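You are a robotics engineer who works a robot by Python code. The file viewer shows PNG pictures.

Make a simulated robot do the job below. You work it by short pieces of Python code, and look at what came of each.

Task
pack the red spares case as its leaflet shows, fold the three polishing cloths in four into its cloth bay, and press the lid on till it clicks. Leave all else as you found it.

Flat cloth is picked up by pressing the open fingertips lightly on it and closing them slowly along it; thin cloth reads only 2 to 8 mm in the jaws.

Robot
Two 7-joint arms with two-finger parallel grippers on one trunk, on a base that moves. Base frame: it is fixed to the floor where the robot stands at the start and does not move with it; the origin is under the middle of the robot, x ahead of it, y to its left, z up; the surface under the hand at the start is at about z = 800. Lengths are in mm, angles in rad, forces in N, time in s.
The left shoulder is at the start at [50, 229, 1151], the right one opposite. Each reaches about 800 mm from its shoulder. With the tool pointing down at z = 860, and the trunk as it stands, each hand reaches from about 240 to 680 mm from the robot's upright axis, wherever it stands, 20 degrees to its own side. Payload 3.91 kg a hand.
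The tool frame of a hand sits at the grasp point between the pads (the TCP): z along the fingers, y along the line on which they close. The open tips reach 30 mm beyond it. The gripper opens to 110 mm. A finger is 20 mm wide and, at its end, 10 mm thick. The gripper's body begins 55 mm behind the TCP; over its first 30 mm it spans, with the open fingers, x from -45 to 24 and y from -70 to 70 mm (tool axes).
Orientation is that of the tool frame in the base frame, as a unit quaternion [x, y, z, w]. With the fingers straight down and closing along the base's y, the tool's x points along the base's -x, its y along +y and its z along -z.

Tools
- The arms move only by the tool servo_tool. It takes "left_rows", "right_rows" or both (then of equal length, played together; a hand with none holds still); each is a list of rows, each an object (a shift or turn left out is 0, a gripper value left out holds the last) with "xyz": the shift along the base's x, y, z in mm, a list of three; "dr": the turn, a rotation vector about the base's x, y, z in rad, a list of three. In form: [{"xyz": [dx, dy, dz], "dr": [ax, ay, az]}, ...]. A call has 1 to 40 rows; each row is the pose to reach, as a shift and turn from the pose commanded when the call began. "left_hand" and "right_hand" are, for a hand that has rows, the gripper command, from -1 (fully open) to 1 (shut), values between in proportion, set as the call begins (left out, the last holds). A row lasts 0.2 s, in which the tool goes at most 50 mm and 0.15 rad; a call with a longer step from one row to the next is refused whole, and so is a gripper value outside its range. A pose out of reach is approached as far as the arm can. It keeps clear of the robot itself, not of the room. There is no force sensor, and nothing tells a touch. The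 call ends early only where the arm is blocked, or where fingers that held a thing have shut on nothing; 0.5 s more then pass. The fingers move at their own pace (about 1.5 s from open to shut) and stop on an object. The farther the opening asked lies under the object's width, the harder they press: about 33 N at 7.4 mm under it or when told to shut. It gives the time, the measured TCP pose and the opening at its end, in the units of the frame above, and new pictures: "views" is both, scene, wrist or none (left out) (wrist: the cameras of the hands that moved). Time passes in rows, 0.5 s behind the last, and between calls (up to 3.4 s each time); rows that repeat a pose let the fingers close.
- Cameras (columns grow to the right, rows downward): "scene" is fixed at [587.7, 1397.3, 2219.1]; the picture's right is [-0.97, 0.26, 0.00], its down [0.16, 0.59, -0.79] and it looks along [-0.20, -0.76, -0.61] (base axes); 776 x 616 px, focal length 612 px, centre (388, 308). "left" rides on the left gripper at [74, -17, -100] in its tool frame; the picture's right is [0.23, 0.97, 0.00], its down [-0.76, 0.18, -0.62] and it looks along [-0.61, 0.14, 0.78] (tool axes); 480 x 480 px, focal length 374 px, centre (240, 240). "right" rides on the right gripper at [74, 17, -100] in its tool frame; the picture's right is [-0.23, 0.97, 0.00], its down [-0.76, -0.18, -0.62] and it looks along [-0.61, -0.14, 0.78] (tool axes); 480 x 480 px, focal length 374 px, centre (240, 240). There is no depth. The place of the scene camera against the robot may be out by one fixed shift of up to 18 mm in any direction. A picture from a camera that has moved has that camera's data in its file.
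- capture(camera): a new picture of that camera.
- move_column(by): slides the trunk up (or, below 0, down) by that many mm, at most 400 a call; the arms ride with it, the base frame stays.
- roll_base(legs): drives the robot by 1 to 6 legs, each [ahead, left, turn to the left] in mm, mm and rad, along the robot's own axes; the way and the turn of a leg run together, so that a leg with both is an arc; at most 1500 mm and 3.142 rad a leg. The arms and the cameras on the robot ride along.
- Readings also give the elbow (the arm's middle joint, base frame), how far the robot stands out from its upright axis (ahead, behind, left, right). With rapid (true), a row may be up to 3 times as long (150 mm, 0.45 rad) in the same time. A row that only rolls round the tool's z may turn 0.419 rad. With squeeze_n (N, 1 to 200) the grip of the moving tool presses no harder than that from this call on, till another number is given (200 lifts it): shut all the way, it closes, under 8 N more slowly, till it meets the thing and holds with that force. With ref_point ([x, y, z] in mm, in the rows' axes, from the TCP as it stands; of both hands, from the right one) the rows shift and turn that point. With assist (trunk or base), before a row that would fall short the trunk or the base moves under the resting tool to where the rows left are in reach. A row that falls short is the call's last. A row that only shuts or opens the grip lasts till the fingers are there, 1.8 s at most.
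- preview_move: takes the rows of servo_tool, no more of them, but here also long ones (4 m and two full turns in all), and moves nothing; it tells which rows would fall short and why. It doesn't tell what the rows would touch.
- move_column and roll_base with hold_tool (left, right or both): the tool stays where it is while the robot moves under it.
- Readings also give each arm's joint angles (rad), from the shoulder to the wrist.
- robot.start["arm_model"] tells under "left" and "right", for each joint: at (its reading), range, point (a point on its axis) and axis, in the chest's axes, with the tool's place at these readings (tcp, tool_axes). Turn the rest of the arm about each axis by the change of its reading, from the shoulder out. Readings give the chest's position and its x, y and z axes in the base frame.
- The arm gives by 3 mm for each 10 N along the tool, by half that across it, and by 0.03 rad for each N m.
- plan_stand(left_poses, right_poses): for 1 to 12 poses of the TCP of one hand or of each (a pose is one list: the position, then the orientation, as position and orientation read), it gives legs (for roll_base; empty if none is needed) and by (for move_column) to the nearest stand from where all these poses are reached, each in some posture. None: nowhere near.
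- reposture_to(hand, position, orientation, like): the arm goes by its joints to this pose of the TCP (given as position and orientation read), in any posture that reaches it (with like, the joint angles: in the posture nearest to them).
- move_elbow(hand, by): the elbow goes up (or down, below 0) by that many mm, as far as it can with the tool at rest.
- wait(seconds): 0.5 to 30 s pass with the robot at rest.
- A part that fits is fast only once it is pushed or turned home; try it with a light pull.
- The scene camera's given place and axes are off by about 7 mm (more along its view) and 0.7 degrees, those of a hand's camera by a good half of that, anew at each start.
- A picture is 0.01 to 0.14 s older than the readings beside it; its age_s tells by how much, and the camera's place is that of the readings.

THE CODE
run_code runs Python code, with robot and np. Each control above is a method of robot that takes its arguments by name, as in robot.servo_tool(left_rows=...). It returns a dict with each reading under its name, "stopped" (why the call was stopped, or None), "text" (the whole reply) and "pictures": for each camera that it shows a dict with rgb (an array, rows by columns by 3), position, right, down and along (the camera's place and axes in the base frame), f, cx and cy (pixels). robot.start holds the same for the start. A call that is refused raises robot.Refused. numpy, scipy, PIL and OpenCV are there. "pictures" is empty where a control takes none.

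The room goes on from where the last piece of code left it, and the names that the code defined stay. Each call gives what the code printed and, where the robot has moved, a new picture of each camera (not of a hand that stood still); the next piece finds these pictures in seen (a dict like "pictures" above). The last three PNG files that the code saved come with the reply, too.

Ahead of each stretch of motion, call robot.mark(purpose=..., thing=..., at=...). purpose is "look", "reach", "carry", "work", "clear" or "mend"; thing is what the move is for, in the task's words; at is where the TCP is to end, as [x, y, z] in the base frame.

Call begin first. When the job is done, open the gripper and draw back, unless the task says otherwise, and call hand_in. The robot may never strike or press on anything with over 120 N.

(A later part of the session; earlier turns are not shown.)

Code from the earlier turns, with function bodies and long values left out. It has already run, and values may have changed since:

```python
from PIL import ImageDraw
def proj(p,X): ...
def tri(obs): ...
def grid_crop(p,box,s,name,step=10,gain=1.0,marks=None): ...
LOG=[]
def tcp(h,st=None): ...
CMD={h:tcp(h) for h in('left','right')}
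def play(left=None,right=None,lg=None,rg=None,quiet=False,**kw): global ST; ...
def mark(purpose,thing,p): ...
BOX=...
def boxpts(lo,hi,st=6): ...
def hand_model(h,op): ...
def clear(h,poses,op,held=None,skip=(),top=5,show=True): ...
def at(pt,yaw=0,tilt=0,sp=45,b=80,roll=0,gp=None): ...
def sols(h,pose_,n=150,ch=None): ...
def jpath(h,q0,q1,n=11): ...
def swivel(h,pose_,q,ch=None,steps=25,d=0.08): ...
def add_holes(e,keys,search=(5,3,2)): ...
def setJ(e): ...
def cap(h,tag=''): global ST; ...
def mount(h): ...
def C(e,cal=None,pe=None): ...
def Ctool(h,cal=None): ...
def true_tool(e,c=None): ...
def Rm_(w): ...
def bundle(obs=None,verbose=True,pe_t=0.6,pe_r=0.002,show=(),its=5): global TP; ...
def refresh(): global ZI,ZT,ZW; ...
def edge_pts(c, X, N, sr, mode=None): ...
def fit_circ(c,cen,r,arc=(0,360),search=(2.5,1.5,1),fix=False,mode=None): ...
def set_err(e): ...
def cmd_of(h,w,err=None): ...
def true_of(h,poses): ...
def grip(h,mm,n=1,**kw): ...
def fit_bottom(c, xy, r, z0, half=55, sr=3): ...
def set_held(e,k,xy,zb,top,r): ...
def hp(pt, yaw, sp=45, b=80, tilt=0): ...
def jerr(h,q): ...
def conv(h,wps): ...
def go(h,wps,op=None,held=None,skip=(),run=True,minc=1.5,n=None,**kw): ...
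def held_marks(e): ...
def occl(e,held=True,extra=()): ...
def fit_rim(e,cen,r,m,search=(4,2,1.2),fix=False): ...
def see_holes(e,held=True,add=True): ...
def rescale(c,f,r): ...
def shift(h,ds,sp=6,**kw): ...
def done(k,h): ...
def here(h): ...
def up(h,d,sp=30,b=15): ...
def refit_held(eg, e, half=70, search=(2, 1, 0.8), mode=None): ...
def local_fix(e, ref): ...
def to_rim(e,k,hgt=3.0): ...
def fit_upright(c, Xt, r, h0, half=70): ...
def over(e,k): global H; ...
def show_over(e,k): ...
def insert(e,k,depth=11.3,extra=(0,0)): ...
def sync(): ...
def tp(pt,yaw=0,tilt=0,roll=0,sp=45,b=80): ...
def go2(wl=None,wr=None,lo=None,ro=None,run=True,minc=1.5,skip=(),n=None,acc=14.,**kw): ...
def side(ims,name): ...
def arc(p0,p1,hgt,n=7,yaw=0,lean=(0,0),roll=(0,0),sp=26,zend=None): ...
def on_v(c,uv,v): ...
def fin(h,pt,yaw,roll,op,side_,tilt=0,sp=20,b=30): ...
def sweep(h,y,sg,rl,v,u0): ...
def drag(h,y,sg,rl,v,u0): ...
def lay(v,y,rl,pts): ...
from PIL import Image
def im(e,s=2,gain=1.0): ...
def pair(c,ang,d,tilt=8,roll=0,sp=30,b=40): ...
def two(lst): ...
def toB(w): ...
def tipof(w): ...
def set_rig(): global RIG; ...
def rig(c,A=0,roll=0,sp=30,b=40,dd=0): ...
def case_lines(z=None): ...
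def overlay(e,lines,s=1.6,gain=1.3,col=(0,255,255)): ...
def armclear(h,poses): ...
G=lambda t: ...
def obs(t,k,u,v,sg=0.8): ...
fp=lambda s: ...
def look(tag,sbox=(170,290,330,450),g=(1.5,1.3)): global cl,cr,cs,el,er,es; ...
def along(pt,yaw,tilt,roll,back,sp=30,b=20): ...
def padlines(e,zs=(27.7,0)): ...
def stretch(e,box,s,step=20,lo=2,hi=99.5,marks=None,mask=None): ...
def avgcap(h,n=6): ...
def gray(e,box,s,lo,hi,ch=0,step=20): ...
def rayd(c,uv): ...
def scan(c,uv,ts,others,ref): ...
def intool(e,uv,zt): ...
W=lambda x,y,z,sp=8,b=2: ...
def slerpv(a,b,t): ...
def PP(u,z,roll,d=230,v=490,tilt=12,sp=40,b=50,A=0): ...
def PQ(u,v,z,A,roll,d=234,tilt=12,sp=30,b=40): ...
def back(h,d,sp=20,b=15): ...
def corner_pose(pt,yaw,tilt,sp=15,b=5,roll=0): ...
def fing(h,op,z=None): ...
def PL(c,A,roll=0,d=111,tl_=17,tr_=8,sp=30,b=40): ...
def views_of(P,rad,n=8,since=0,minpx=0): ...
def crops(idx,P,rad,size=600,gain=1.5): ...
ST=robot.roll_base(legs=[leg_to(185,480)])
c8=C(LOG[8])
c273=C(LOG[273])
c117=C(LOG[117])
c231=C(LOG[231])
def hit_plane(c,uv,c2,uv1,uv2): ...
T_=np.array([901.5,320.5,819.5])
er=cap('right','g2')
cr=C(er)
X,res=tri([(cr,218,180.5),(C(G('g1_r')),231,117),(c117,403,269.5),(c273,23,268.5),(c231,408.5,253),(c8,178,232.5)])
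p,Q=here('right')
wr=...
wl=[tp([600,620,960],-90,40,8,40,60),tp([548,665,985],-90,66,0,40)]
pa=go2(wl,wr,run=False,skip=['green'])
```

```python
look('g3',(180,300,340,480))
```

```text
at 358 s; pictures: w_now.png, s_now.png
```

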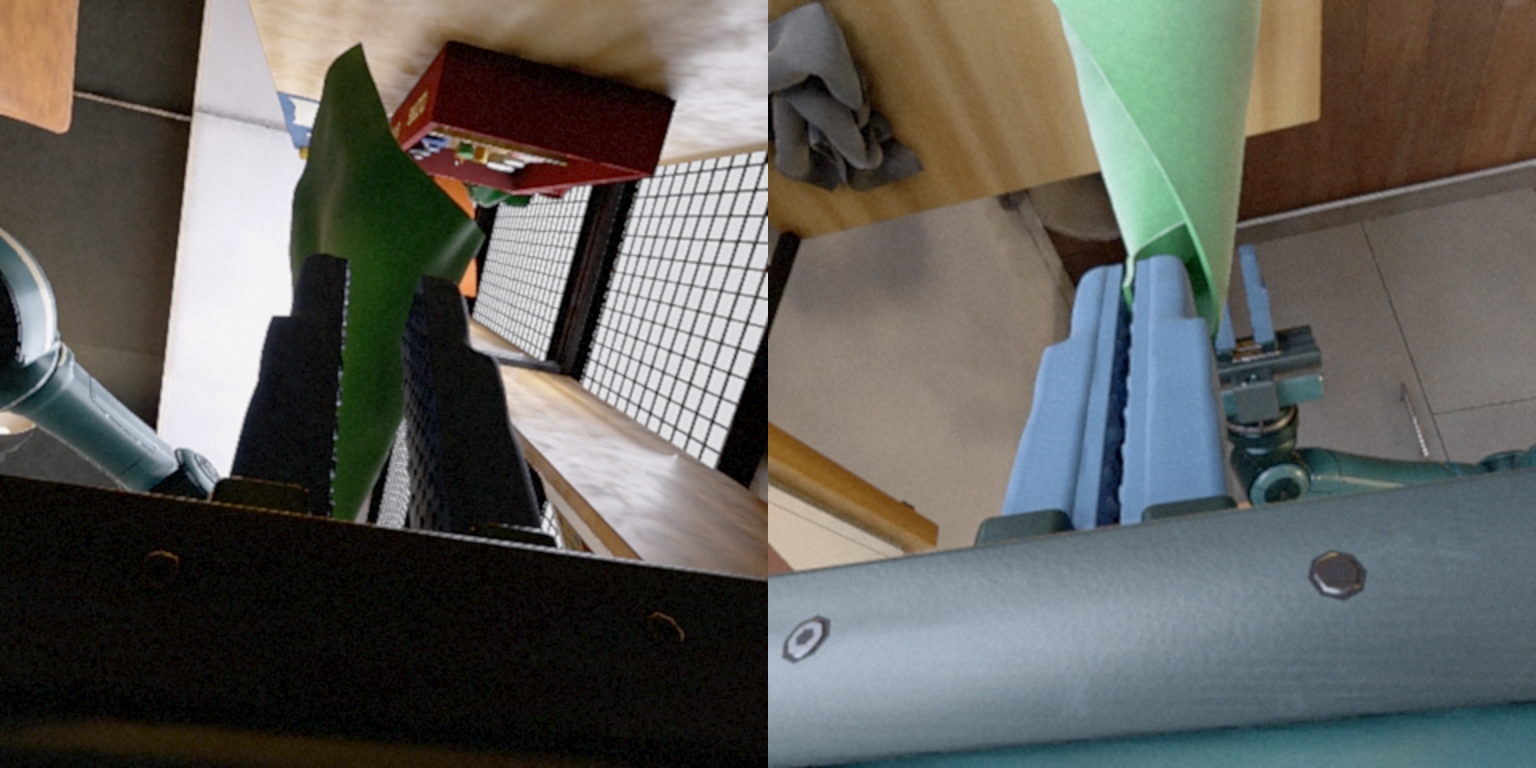

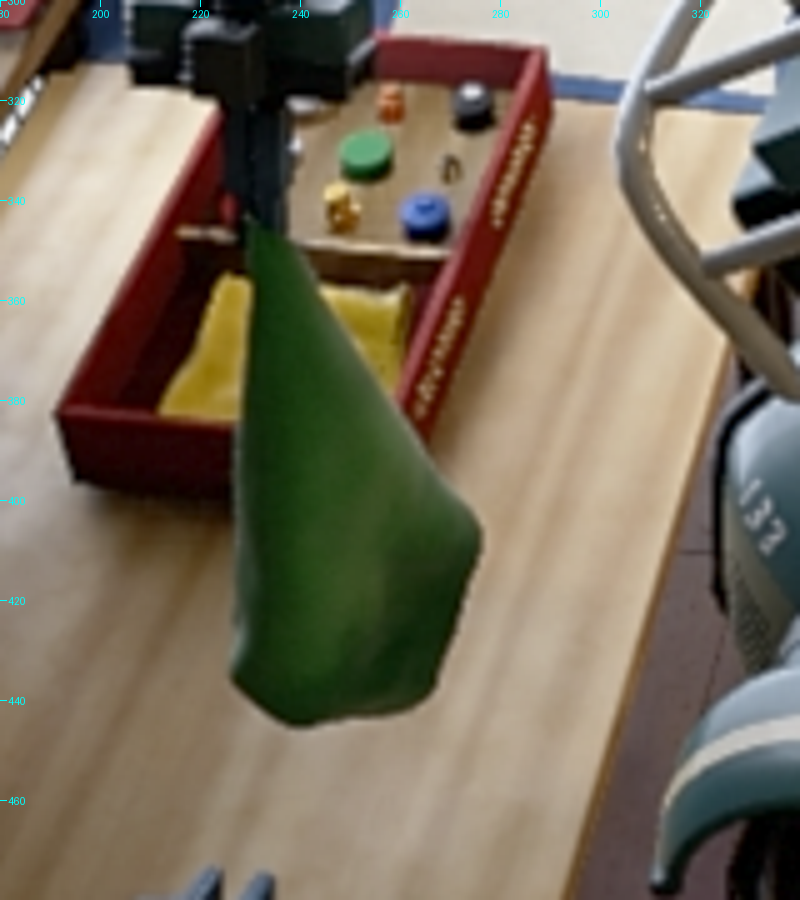

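```python
def avg(h,tag,n=6):
    es_=[cap(h,tag) for i in range(n)]; e=es_[-1]; 
    for x in es_[:-1]: LOG.remove(x) if False else None
    e['rgb']=np.mean([x['rgb'] for x in es_],0).round().astype(np.uint8); return e
el=avg('left','g3a_l'); er=avg('right','g3a_r',2); es=avg('scene','g3a_s',4); cl,cr,cs=C(el),C(er),C(es)
a=grid_crop(el,(160,10,330,330),3.3,None,20,gain=2.6); b=grid_crop(er,(140,0,330,230),3.6,None,20,gain=0.5); c_=grid_crop(es,(215,335,290,455),8,None,10,gain=2.0)
side([a,b,c_],'s_now.png')
ref=tipof(here('right'))
print('right point'); scan(cl,(302,148),range(260,400,20),[cs,cr],ref)
print('lowest'); scan(cl,(225,27),range(260,420,20),[cs,cr],ref)
```

```text
right point
260 [600. 559. 962.] dist 272.0 [224.8 446.7] [222.   80.8]
280 [605. 540. 961.] dist 265.0 [225.3 440.8] [211.6  64.4]
300 [611. 521. 961.] dist 259.0 [225.8 435.1] [200.3  46.5]
320 [616. 501. 961.] dist 255.0 [226.3 429.4] [187.9  27.1]
340 [621. 482. 960.] dist 253.0 [226.8 423.9] [174.4   5.8]
360 [626. 463. 960.] dist 252.0 [227.3 418.4] [159.5 -17.7]
380 [631. 443. 959.] dist 252.0 [227.8 413.1] [143.  -43.7]
lowest
260 [537. 559. 902.] dist 327.0 [251.9 463.4] [277.6  31.5]
280 [537. 539. 897.] dist 326.0 [254.2 458.7] [274.2  10.5]
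300 [537. 520. 892.] dist 325.0 [256.4 454.1] [270.6 -12. ]
320 [537. 501. 887.] dist 326.0 [258.6 449.7] [266.7 -36.3]
340 [538. 481. 882.] dist 328.0 [260.7 445.3] [262.5 -62.4]
360 [538. 462. 877.] dist 331.0 [262.8 441. ] [257.9 -90.7]
380 [538. 443. 872.] dist 335.0 [264.9 436.8] [ 253.  -121.3]
400 [539. 423. 867.] dist 340.0 [266.9 432.7] [ 247.6 -154.6]
at 364 s; pictures: s_now.png
```

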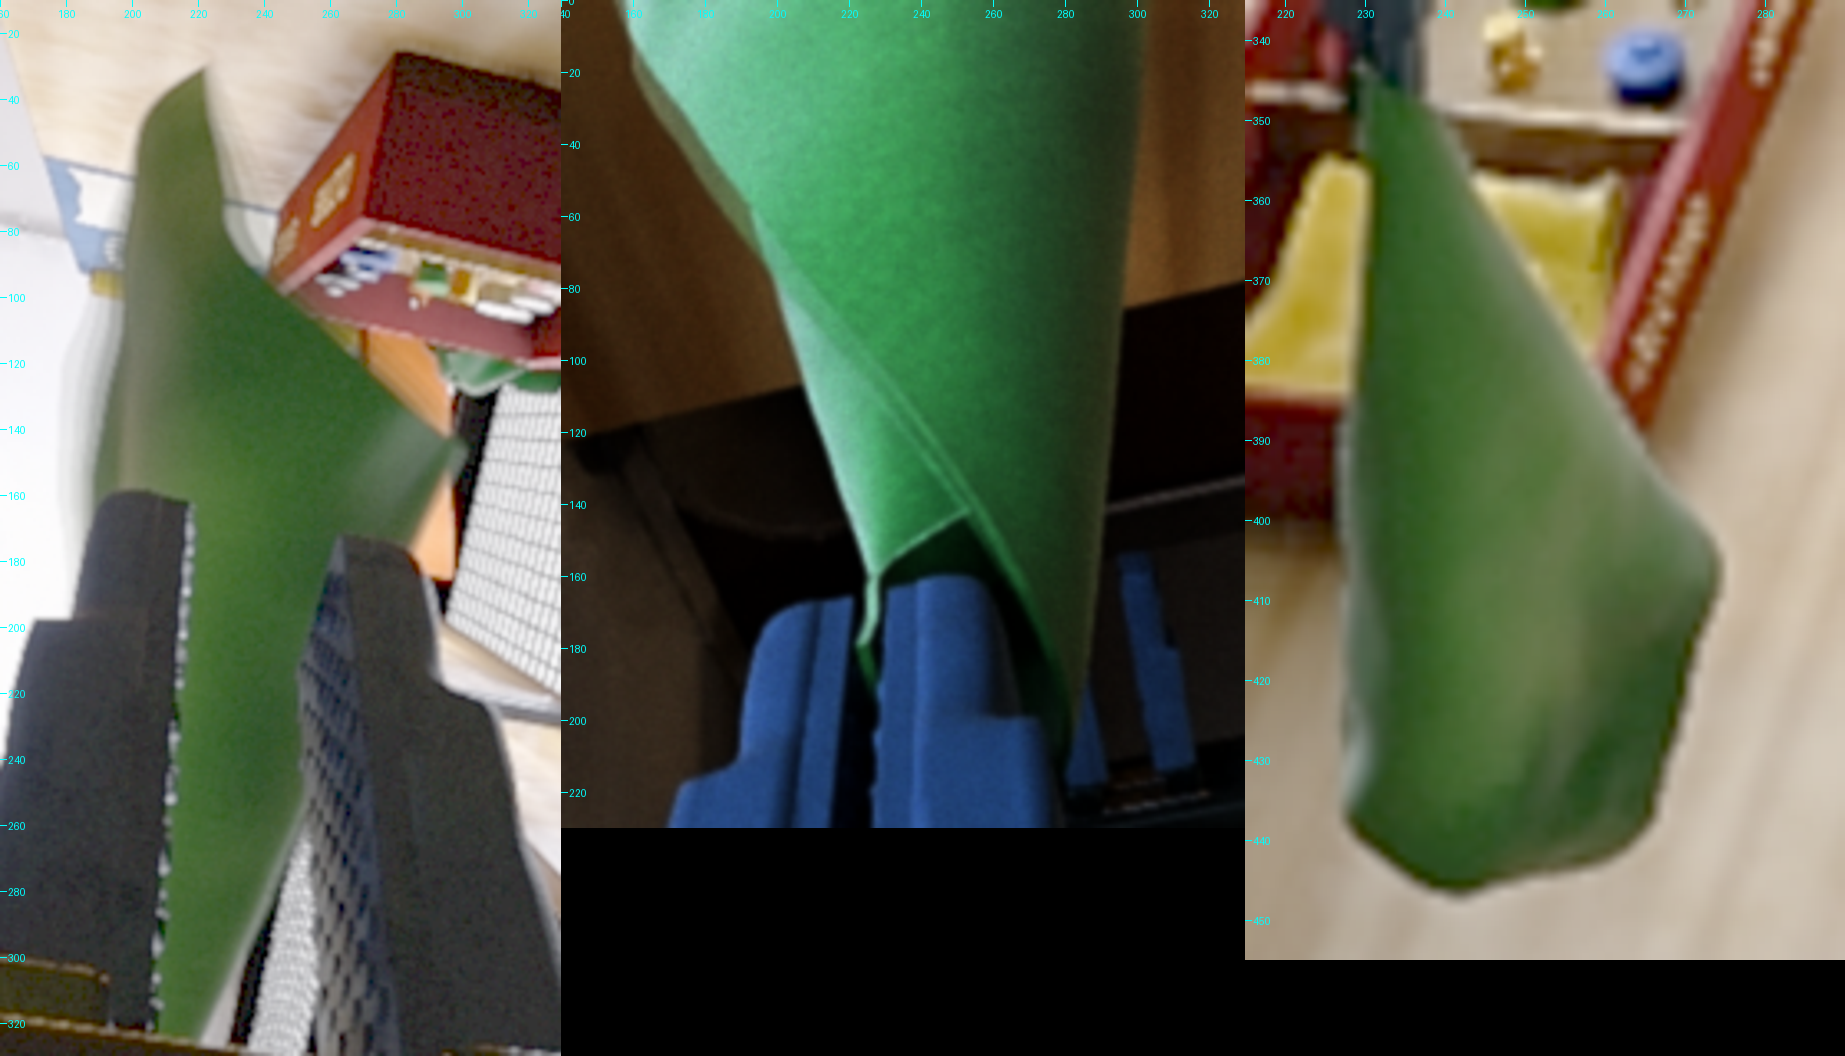

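```python
wr=[tp([575,445,1208],135,16,0,25),tp([575,450,1210],180,12,0,25)]
pa=go2(None,wr,run=False,skip=['green']); armclear('right',pa['right'])
mark('work','green polishing cloth: turn its next corner toward the left hand',[580,450,1238])
go2(None,wr,skip=['green'],n=17)
```

```text
right 22 rows; clear: cam-leaflet 81@21, wrist-leaflet 123@16, body-leaflet 125@8
hands apart 295
every row is in reach
right arm clear 116 @ 16 ik err 0.8 q end [ 2.33  0.19 -1.69  1.12  2.44 -2.01 -2.06] elbow [ 459.  220. 1315.]
right 17 rows; clear: cam-leaflet 81@16, wrist-leaflet 123@12, body-leaflet 125@6
hands apart 295
right t 367.3 at [ 582.9  448.3 1238.9] err [0.5 0.6 0.1] [-0.  0.  0.] open 1.8 elbow [ 459.  221. 1314.] q [ 2.33  0.19 -1.7   1.12  2.44 -2.01 -2.06]
at 367 s; pictures: scene, right
```

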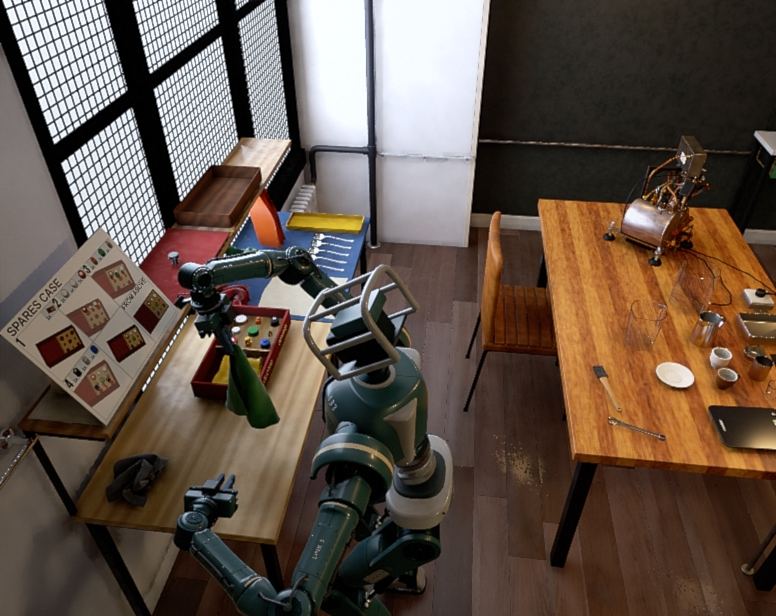

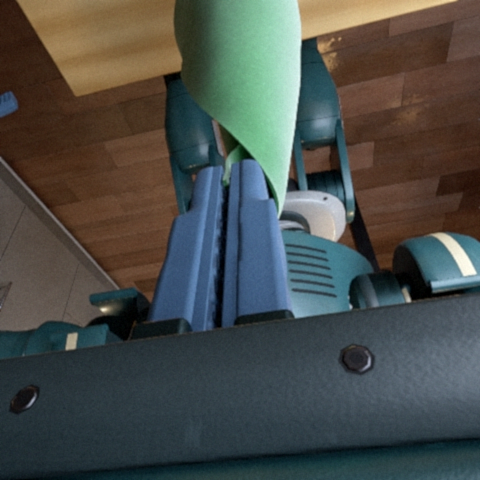

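```python
del BOX['green']
def look3(tag,lb=(120,0,360,330),rb=(100,0,380,230),sb=(205,335,295,460),gl=2.4,gr=0.7):
    global el,er,es,cl,cr,cs
    el=cap('left',tag+'_l'); er=cap('right',tag+'_r'); es=cap('scene',tag+'_s'); cl,cr,cs=C(el),C(er),C(es)
    side([grid_crop(el,lb,3,None,20,gain=gl),grid_crop(es,sb,7.6,None,10,gain=2.0)],'s_now.png'); grid_crop(er,rb,3,'w_now.png',20,gain=gr)
look3('g4')
```

```text
at 370 s; pictures: s_now.png, w_now.png
```

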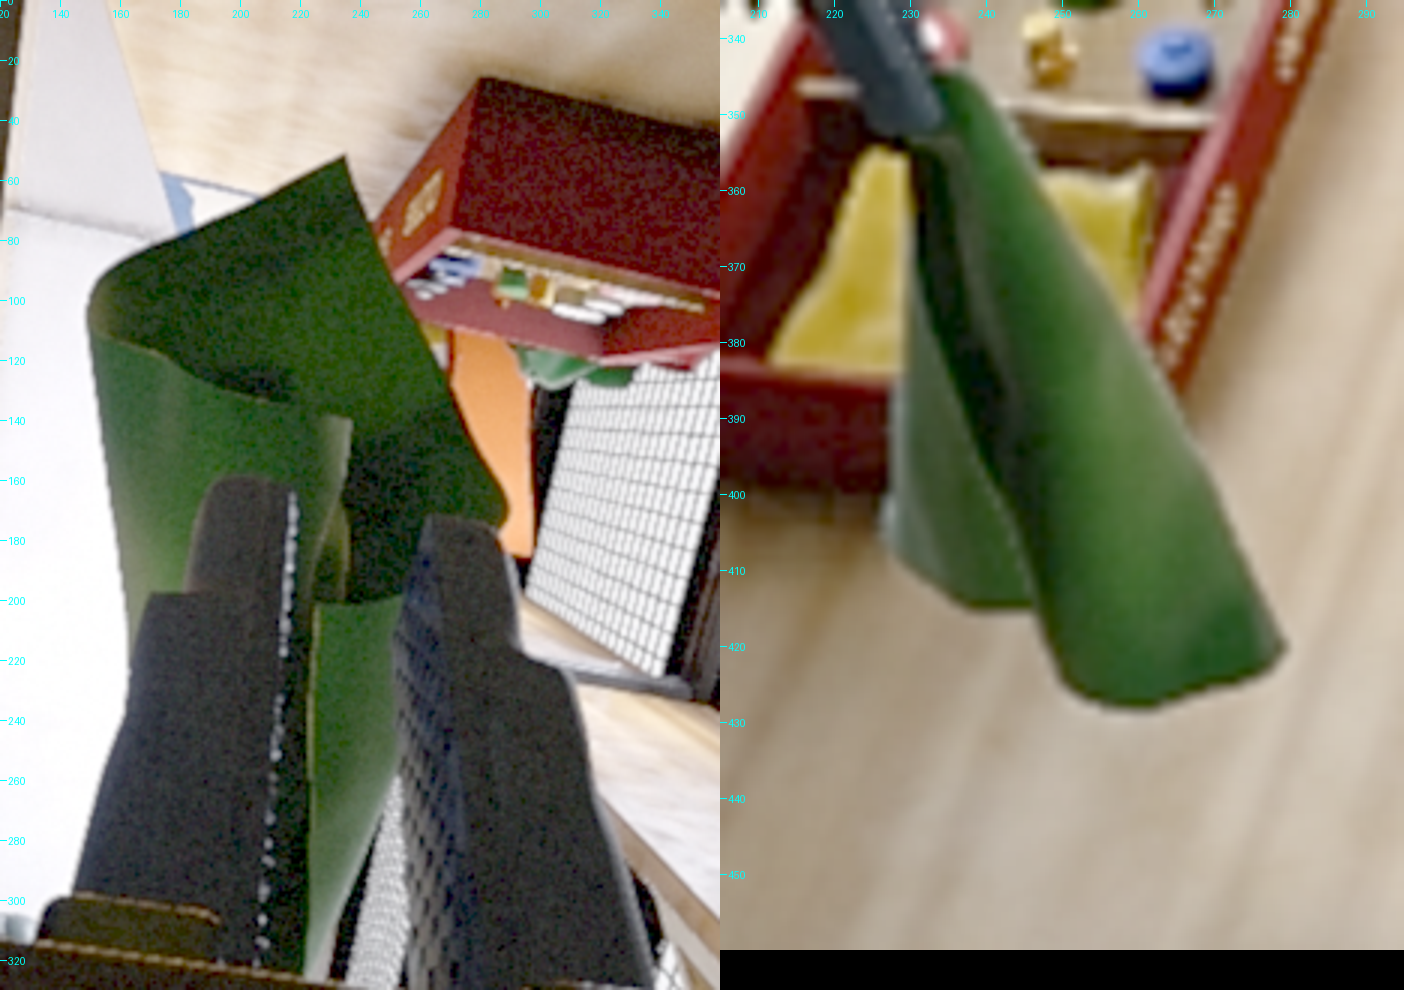

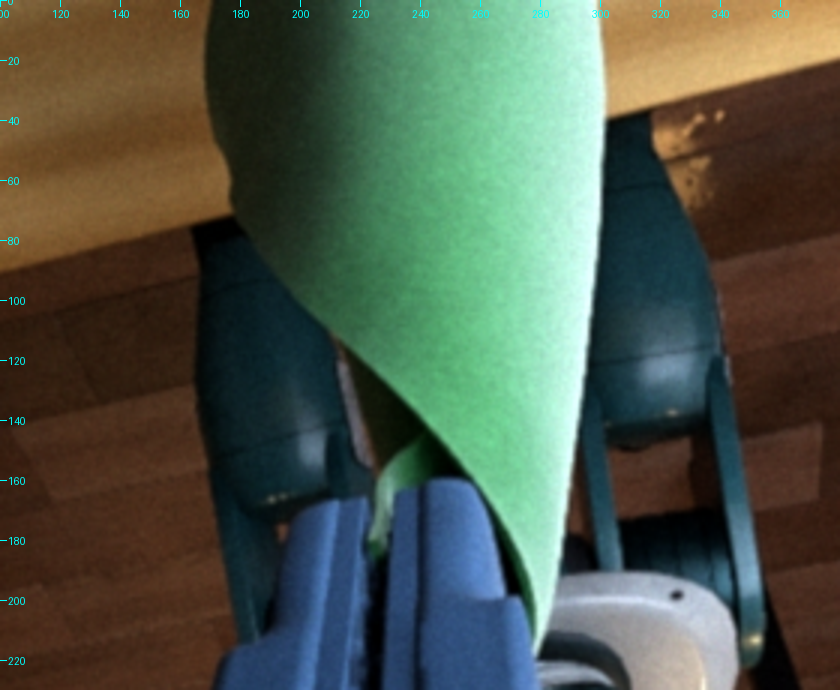

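```python
look3('g5')
ref=tipof(here('right'))
print('outer'); scan(cl,(225,200),range(280,420,15),[cs,cr],ref)
print('inner'); scan(cl,(237,139),range(280,420,20),[cs,cr],ref)
print('lowest'); scan(cl,(235,52),range(320,460,20),[cs,cr],ref)
print('F1'); scan(cl,(150,100),range(300,420,20),[cs,cr],ref)
print('F2'); scan(cl,(289,170),range(340,480,20),[cs,cr],ref)
```

```text
outer
280 [ 559.  535. 1009.] dist 218.0 [240.5 428.7] [127.3  53.7]
295 [ 560.  520. 1012.] dist 211.0 [241.6 423.7] [143.7  48.6]
310 [ 561.  505. 1014.] dist 204.0 [242.7 418.8] [160.6  43.2]
325 [ 563.  490. 1016.] dist 199.0 [243.8 414. ] [178.   37.6]
340 [ 564.  476. 1018.] dist 194.0 [244.8 409.2] [196.   31.9]
355 [ 566.  461. 1020.] dist 190.0 [245.9 404.4] [214.7  26. ]
370 [ 567.  446. 1023.] dist 188.0 [246.9 399.8] [234.   19.9]
385 [ 568.  431. 1025.] dist 186.0 [248.  395.1] [253.9  13.5]
400 [ 570.  417. 1027.] dist 186.0 [249.  390.6] [274.6   6.9]
415 [ 571.  402. 1029.] dist 187.0 [250.  386.1] [296.1   0.1]
inner
280 [559. 532. 964.] dist 259.0 [243.3 439.2] [138.3  29.2]
300 [561. 512. 964.] dist 254.0 [244.9 433.3] [159.1  20.7]
320 [563. 492. 964.] dist 250.0 [246.5 427.6] [180.5  12.1]
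340 [565. 472. 964.] dist 247.0 [248.  421.9] [202.4   3.2]
360 [567. 452. 964.] dist 247.0 [249.5 416.4] [225.   -5.9]
380 [568. 432. 963.] dist 247.0 [251. 411.] [248.2 -15.3]
400 [570. 412. 963.] dist 250.0 [252.5 405.7] [272.  -24.9]
lowest
320 [548. 498. 901.] dist 313.0 [254.4 445. ] [184.    5.7]
340 [549. 478. 897.] dist 315.0 [256.3 440.4] [202.8  -2.2]
360 [550. 459. 893.] dist 318.0 [258.2 435.9] [221.8 -10.2]
380 [551. 439. 889.] dist 322.0 [260.1 431.4] [240.9 -18.3]
400 [552. 419. 885.] dist 327.0 [261.9 427.1] [260.  -26.3]
420 [553. 400. 881.] dist 334.0 [263.7 422.8] [279.3 -34.5]
440 [554. 380. 877.] dist 341.0 [265.4 418.7] [298.7 -42.6]
F1
300 [493. 514. 950.] dist 280.0 [270.5 439.8] [184.9  86.8]
320 [490. 494. 949.] dist 278.0 [273.5 434.4] [204.3  84.1]
340 [487. 474. 948.] dist 278.0 [276.5 429.2] [223.8  81.4]
360 [485. 454. 946.] dist 279.0 [279.4 424. ] [243.3  78.6]
380 [482. 434. 945.] dist 281.0 [282.3 418.9] [262.8  75.9]
400 [479. 415. 944.] dist 285.0 [285.1 413.9] [282.3  73.2]
F2
340 [615. 481. 981.] dist 235.0 [228.1 418.5] [168.8 -61.9]
360 [619. 461. 982.] dist 233.0 [228.7 412.7] [192.7 -78.5]
380 [624. 442. 982.] dist 233.0 [229.2 407.1] [218. -96.]
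400 [629. 422. 983.] dist 235.0 [229.8 401.6] [ 244.8 -114.6]
420 [634. 403. 984.] dist 238.0 [230.3 396.1] [ 273.2 -134.2]
440 [639. 384. 985.] dist 243.0 [230.8 390.8] [ 303.3 -155.1]
460 [643. 364. 985.] dist 250.0 [231.3 385.5] [ 335.3 -177.2]
at 371 s; pictures: s_now.png, w_now.png
```

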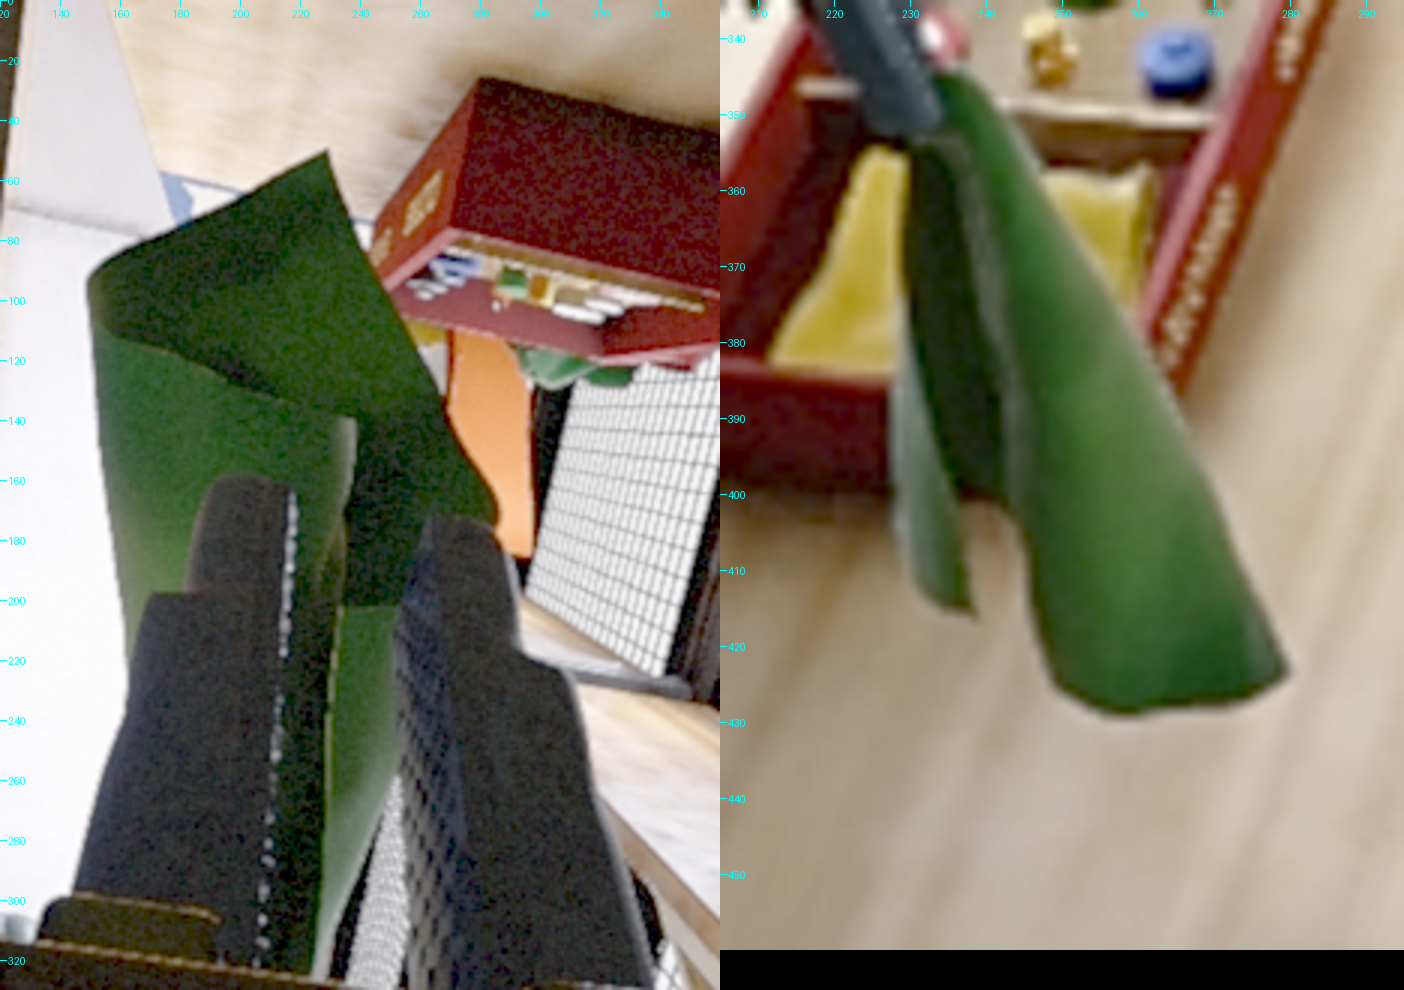

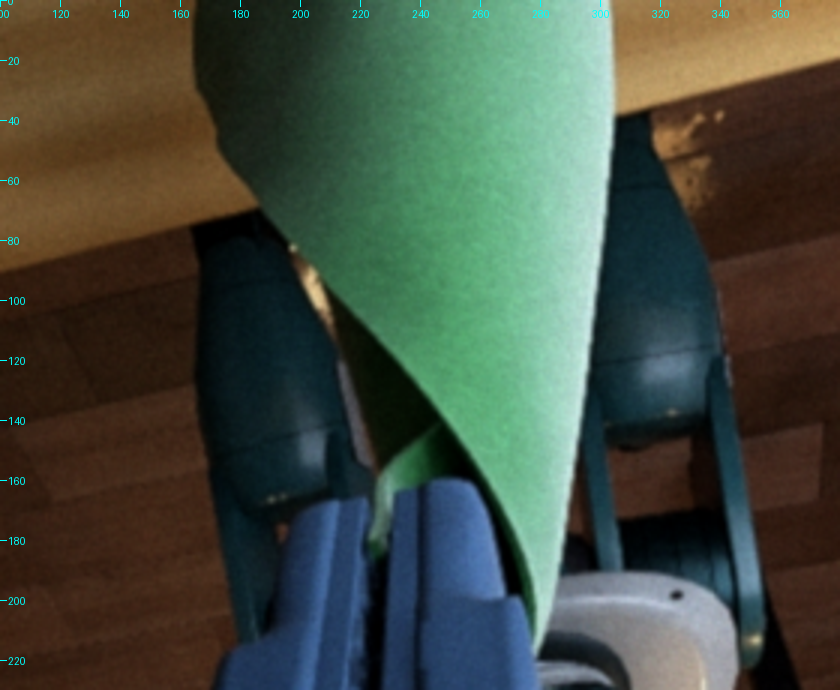

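```python
Pc=np.array([571,500,1020.])
wl=[along(Pc,-56,74,0,70,35)]
pa=go2(wl,None,lo=24,run=False); armclear('left',pa['left'])
mark('reach','green polishing cloth: the next corner',[555,525,1025])
go2(wl,None,lo=24)
```

```text
left 8 rows; clear: cam-table 163@3, body-shelf 178@0, finger-table 179@0
hands apart 189
left hand would fall short: row 6, 7, 8 (row 6: joint 4 at its end (1 is at the shoulder); short by 13.0 mm and 0.07 rad; the last pose is in reach with the trunk moved by -150.0 mm; with assist the robot looks for a place from which the rows are in reach)
left arm clear 240 @ 0 ik err 77.5 q end [ 1.1   1.36 -1.12  2.51  0.82 -0.47  0.72] elbow [ 306. 1015. 1076.]
left 8 rows; clear: cam-table 163@3, body-shelf 178@0, finger-table 179@0
hands apart 189
left t 372.7 at [ 528.5  610.6 1033.6] err [  8.7  30.  -13.4] [ 2.1  0.7 -9. ] open 23.8 elbow [ 281. 1021. 1089.] q [ 1.11  1.46 -1.15  2.51  1.75 -0.34 -0.27]
at 373 s; pictures: scene, left
```

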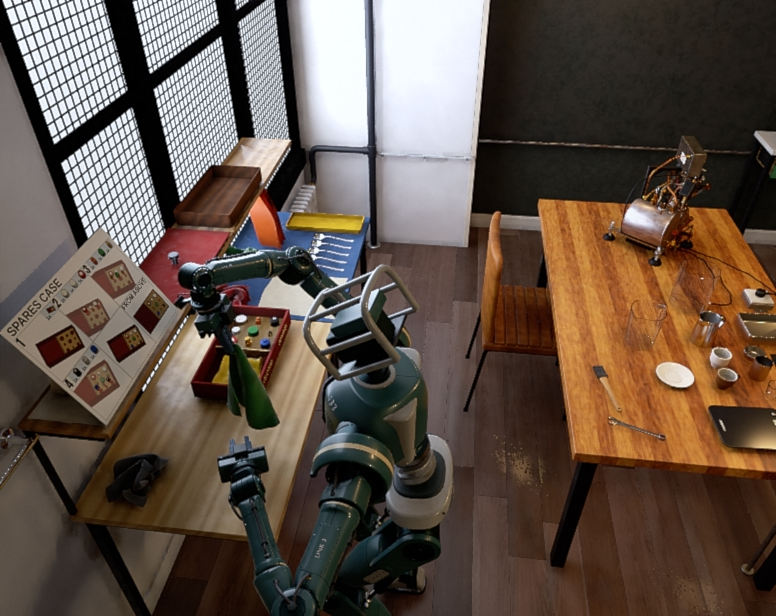

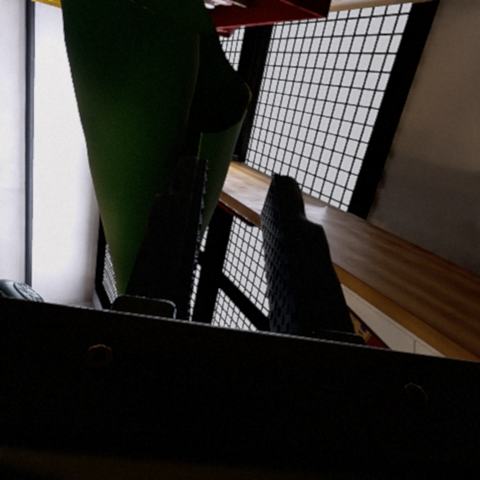

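```python
look3('g6',lb=(120,0,380,330))
look3('g7',lb=(120,0,380,330))
side([im(G('g6_l'),1.6,2.2),im(G('g7_l'),1.6,2.2)],'w_now.png')
```

```text
at 373 s; pictures: s_now.png, w_now.png
```

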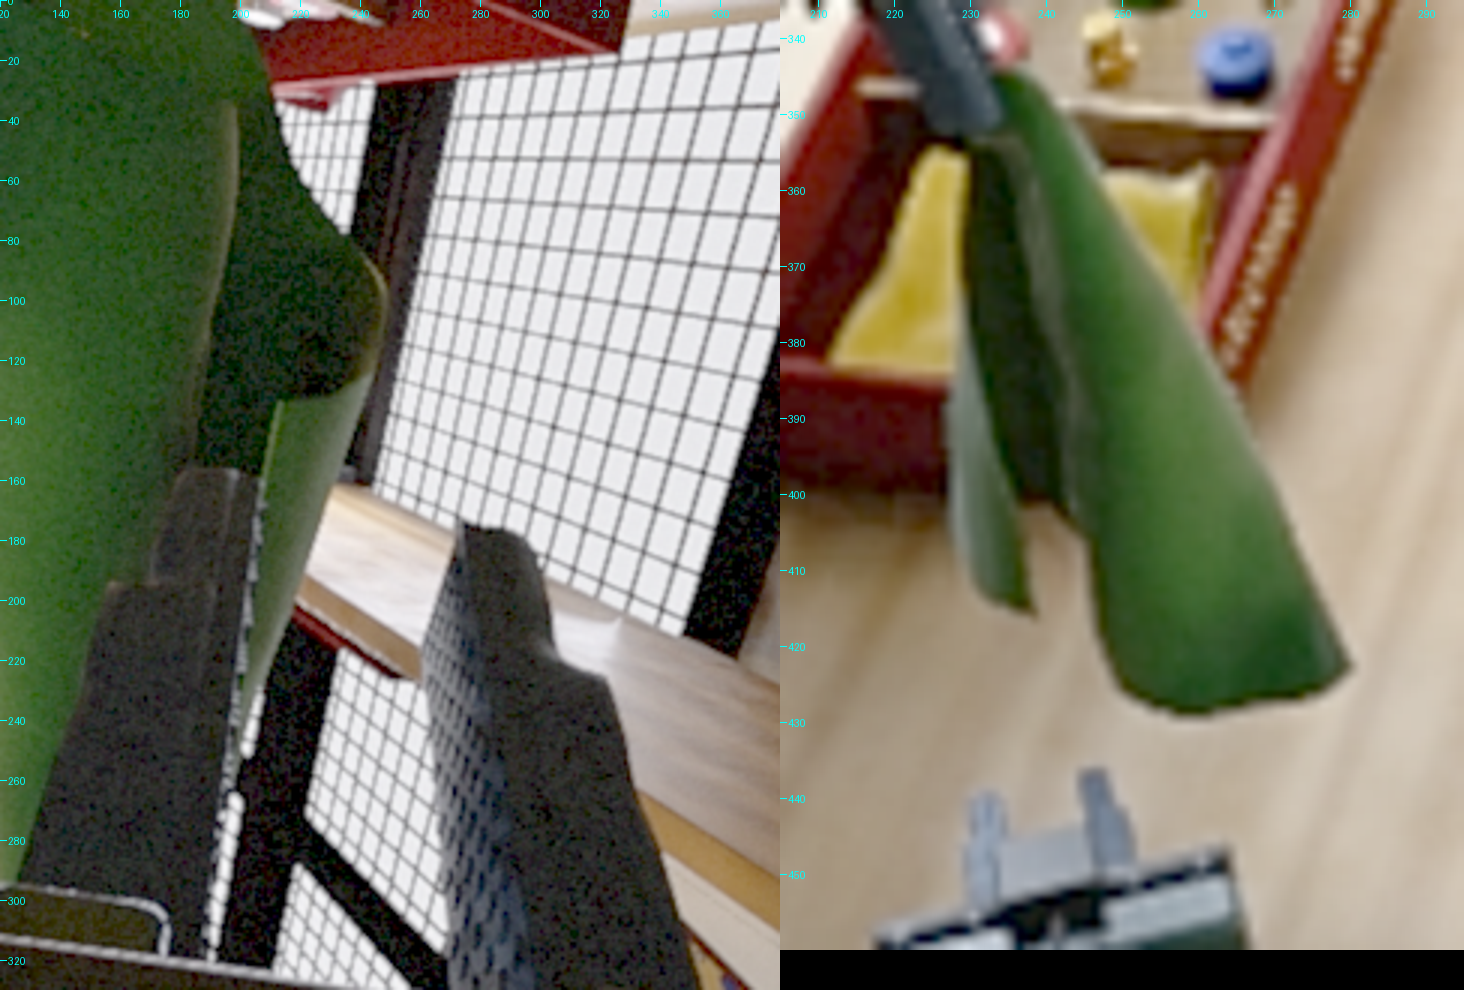

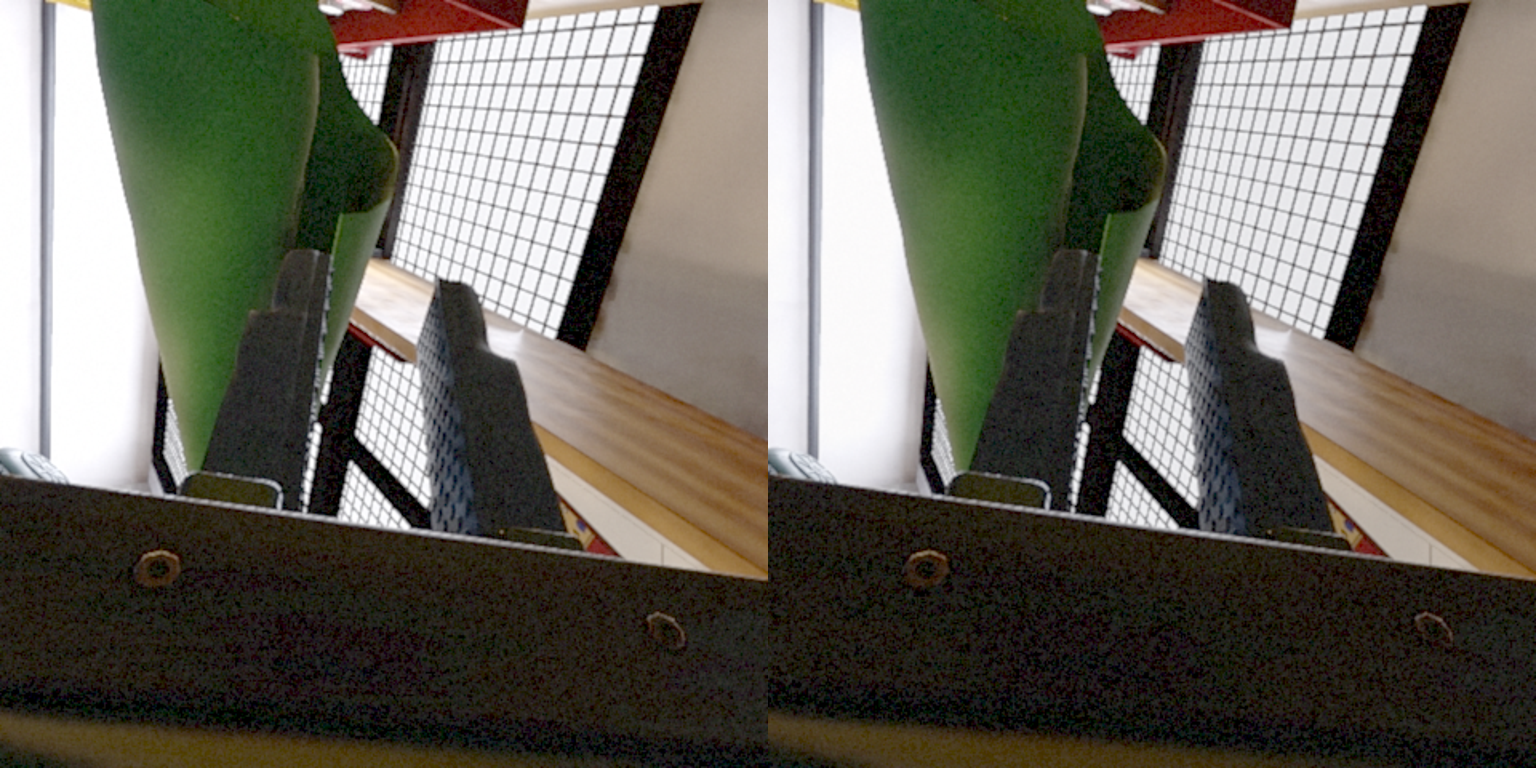

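```python
CMD['left']=tcp('left'); ref=tipof(here('right'))
print(tri([(cl,212,133.5),(cs,238.3,416.2)]))
print(tri([(cl,212,133.5),(C(G('g5_l')),233,202)]))
for uv in((225,132),(235,128),(243,117),(249,98)):
    print(uv); scan(cl,uv,range(240,320,15),[cs],ref)
print(tipof(here('left')),here('left')[1].round(2))
```

```text
(array([ 572.86387371,  496.95500112, 1014.29178418]), [array([4.5, 1. ]), array([ 1.1, -0.3])])
(array([ 568.89385062,  498.91978934, 1014.52988122]), [array([0., 1.]), array([ 0. , -0.7])])
(225, 132)
240 [ 579.  497. 1012.] dist 203.0 [237.5 416.2]
255 [ 586.  483. 1013.] dist 200.0 [236.3 411.9]
270 [ 593.  470. 1014.] dist 197.0 [235.2 407.7]
285 [ 600.  457. 1016.] dist 196.0 [234.2 403.5]
300 [ 607.  444. 1017.] dist 196.0 [233.1 399.4]
315 [ 614.  431. 1018.] dist 197.0 [232.  395.4]
(235, 128)
240 [ 583.  499. 1009.] dist 208.0 [235.5 417.7]
255 [ 591.  486. 1009.] dist 204.0 [234.3 413.5]
270 [ 598.  473. 1010.] dist 202.0 [233.1 409.3]
285 [ 606.  460. 1011.] dist 201.0 [231.9 405.3]
300 [ 613.  447. 1012.] dist 201.0 [230.7 401.2]
315 [ 621.  434. 1013.] dist 203.0 [229.6 397.2]
(243, 117)
240 [ 587.  501. 1001.] dist 215.0 [234.6 419.9]
255 [ 594.  488. 1002.] dist 212.0 [233.3 415.8]
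270 [ 602.  475. 1002.] dist 211.0 [232.1 411.8]
285 [ 610.  462. 1003.] dist 210.0 [230.8 407.8]
300 [ 617.  449. 1003.] dist 211.0 [229.6 403.9]
315 [ 625.  436. 1004.] dist 213.0 [228.4 400.1]
(249, 98)
240 [588. 501. 990.] dist 226.0 [234.8 422.9]
255 [596. 488. 990.] dist 225.0 [233.5 419. ]
270 [603. 475. 990.] dist 224.0 [232.3 415.2]
285 [611. 462. 989.] dist 224.0 [231.1 411.4]
300 [619. 450. 989.] dist 225.0 [229.9 407.7]
315 [626. 437. 989.] dist 227.0 [228.7 404. ]
[ 538.38513789  583.99212273 1024.96001209] [[-0.12  0.91  0.4 ]
 [ 0.28  0.42 -0.86]
 [-0.95  0.01 -0.31]]
at 373 s; pictures: none, as the robot has not moved
```

```python
Pt=np.array([579.5,488.5,1022.5])
wl=[along(Pt,-74,72,0,50,30,15),along(Pt,-74,72,0,24,14)]
pa=go2(wl+[along(Pt,-74,72,0,0,14)],None,lo=20,run=False); armclear('left',pa['left'])
```

```text
left 7 rows; clear: body-shelf 155@6, cam-table 162@6, body-leaflet 175@6
hands apart 150
every row is in reach
left arm clear 211 @ 6 ik err 0.2 q end [ 1.21  0.99 -1.23  2.27  1.53 -0.47 -0.09] elbow [ 407.  964. 1046.]
at 373 s; pictures: scene
```

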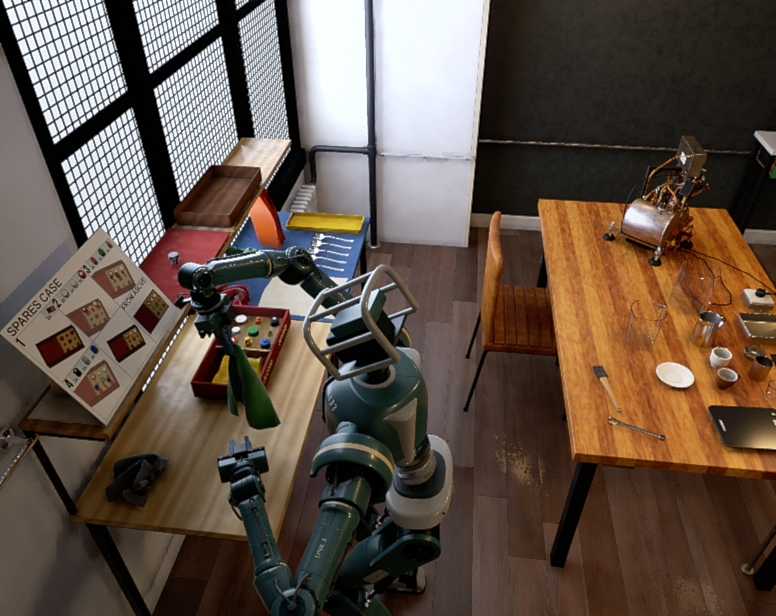

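```python
go2(wl,None,lo=20)
look3('g8',lb=(120,40,380,330))
p,Q=here('left')
```

```text
left 5 rows; clear: body-shelf 159@4, cam-table 168@0, body-leaflet 178@4
hands apart 159
left t 374.7 at [ 568.1  538.9 1038.4] err [ 0.4  0.2 -0.3] [-0.1 -0.2 -0.2] open 19.4 elbow [ 386.  980. 1056.] q [ 1.23  1.08 -1.22  2.3   1.69 -0.46 -0.23]
at 376 s; pictures: scene, left, s_now.png, w_now.png
```

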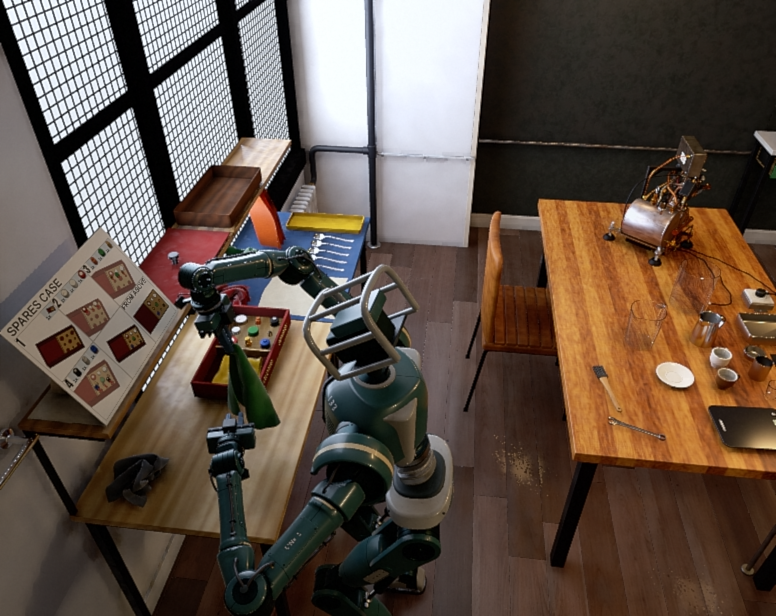

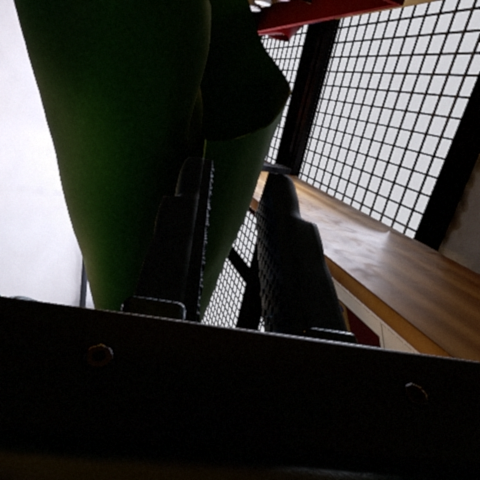

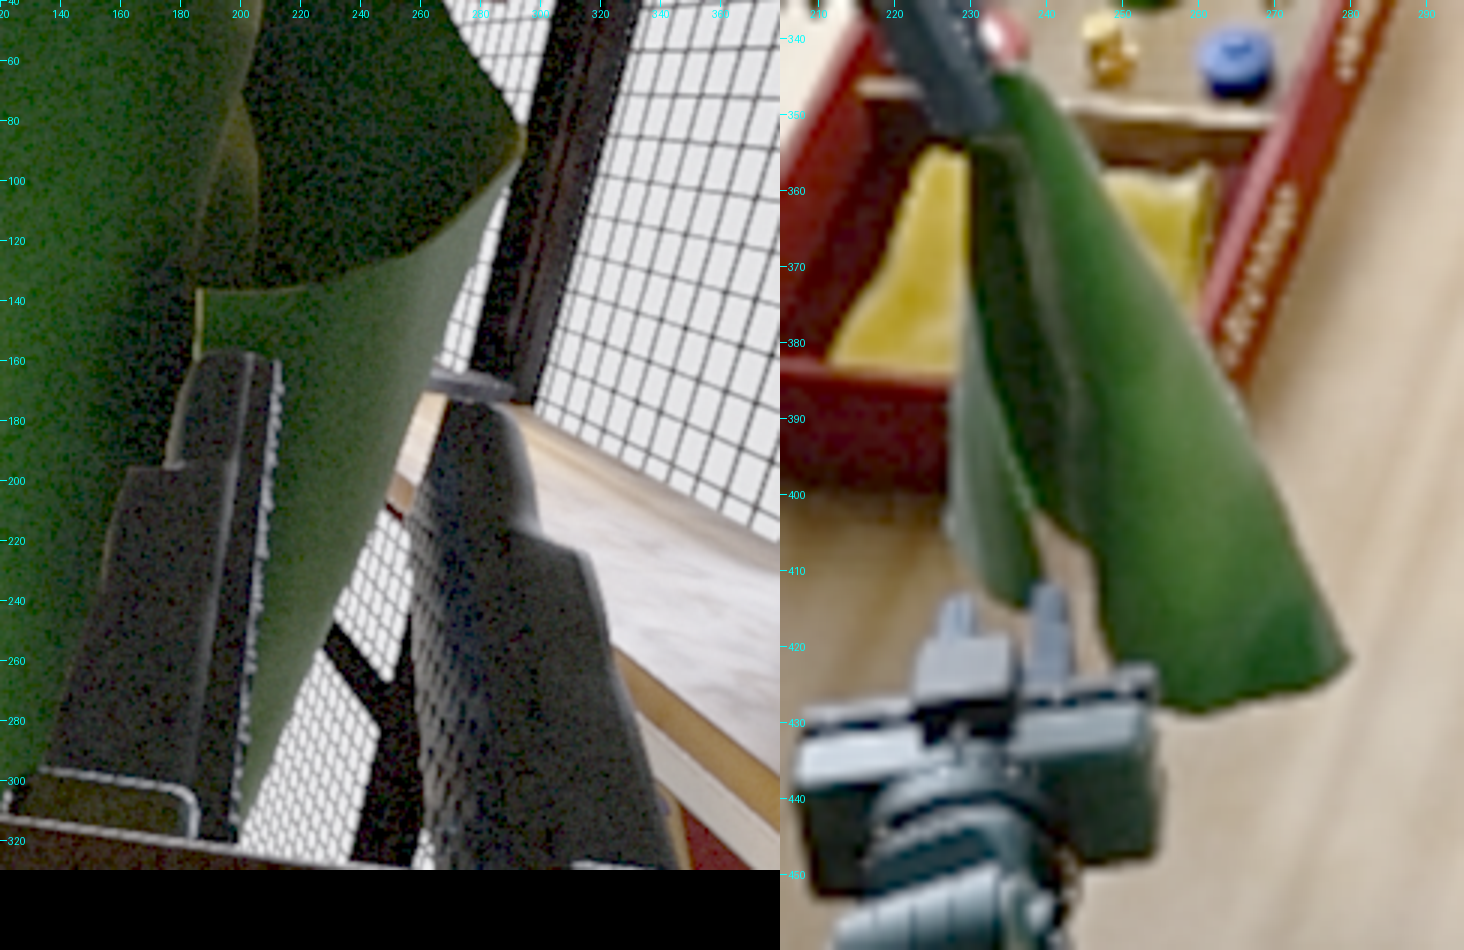

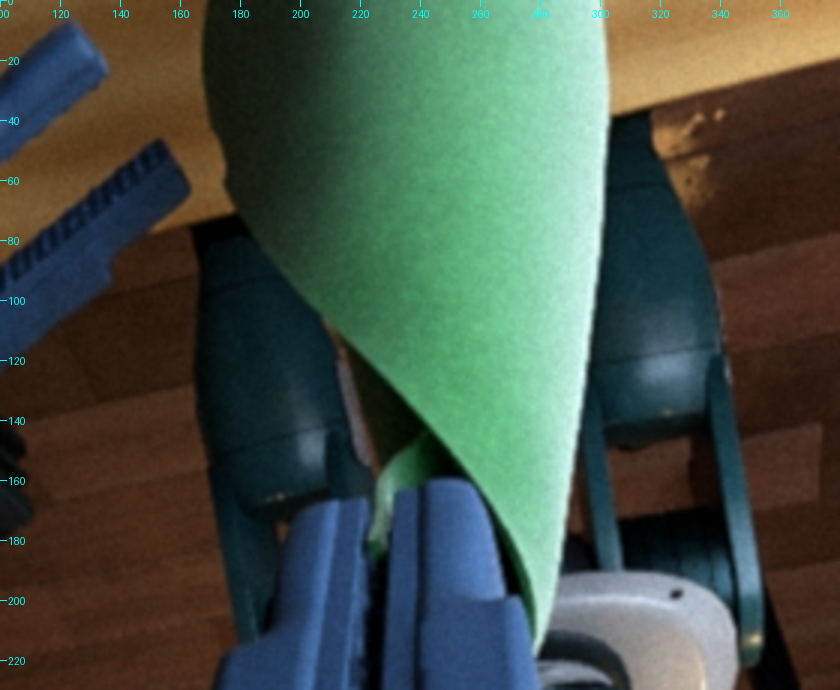

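```python
ims=[]
for i in range(8):
    e=cap('left',f'g9_{i}'); I=grid_crop(e,(160,100,290,190),3.6,None,20,gain=2.6); ImageDraw.Draw(I).text((300,300),str(ST['time_s']),fill=(255,255,0)); ims.append(I)
I=Image.new('RGB',(ims[0].width*4,ims[0].height*2))
for k,m in enumerate(ims): I.paste(m,(m.width*(k%4),m.height*(k//4)))
I.save('s_now.png')
cl=C(G('g8_l')); p,Q=here('left'); t0=tipof((p,Q))
for t in range(150,200,8):
    P=cl['position']+t*rayd(cl,(186,137)); print(t,P.round(1),((P-t0)@Q).round(1),proj(cr,P).round(0),proj(cs,P).round(1))
```

```text
150 [ 555.5  499.2 1014.8] [ 12.6 -20.1  10.3] [170.  49.] [245.5 417. ]
158 [ 557.4  491.5 1015.7] [  9.2 -20.4  17.6] [179.  45.] [245.6 414.5]
166 [ 559.3  483.8 1016.6] [  5.9 -20.7  24.8] [188.  40.] [245.8 412. ]
174 [ 561.2  476.1 1017.6] [  2.6 -21.   32.1] [197.  35.] [245.9 409.6]
182 [ 563.1  468.3 1018.5] [ -0.8 -21.3  39.4] [206.  31.] [246.1 407.1]
190 [ 565.   460.6 1019.4] [ -4.1 -21.6  46.6] [215.  26.] [246.2 404.7]
198 [ 566.9  452.9 1020.3] [ -7.4 -22.   53.9] [225.  21.] [246.3 402.2]
at 376 s; pictures: s_now.png
```

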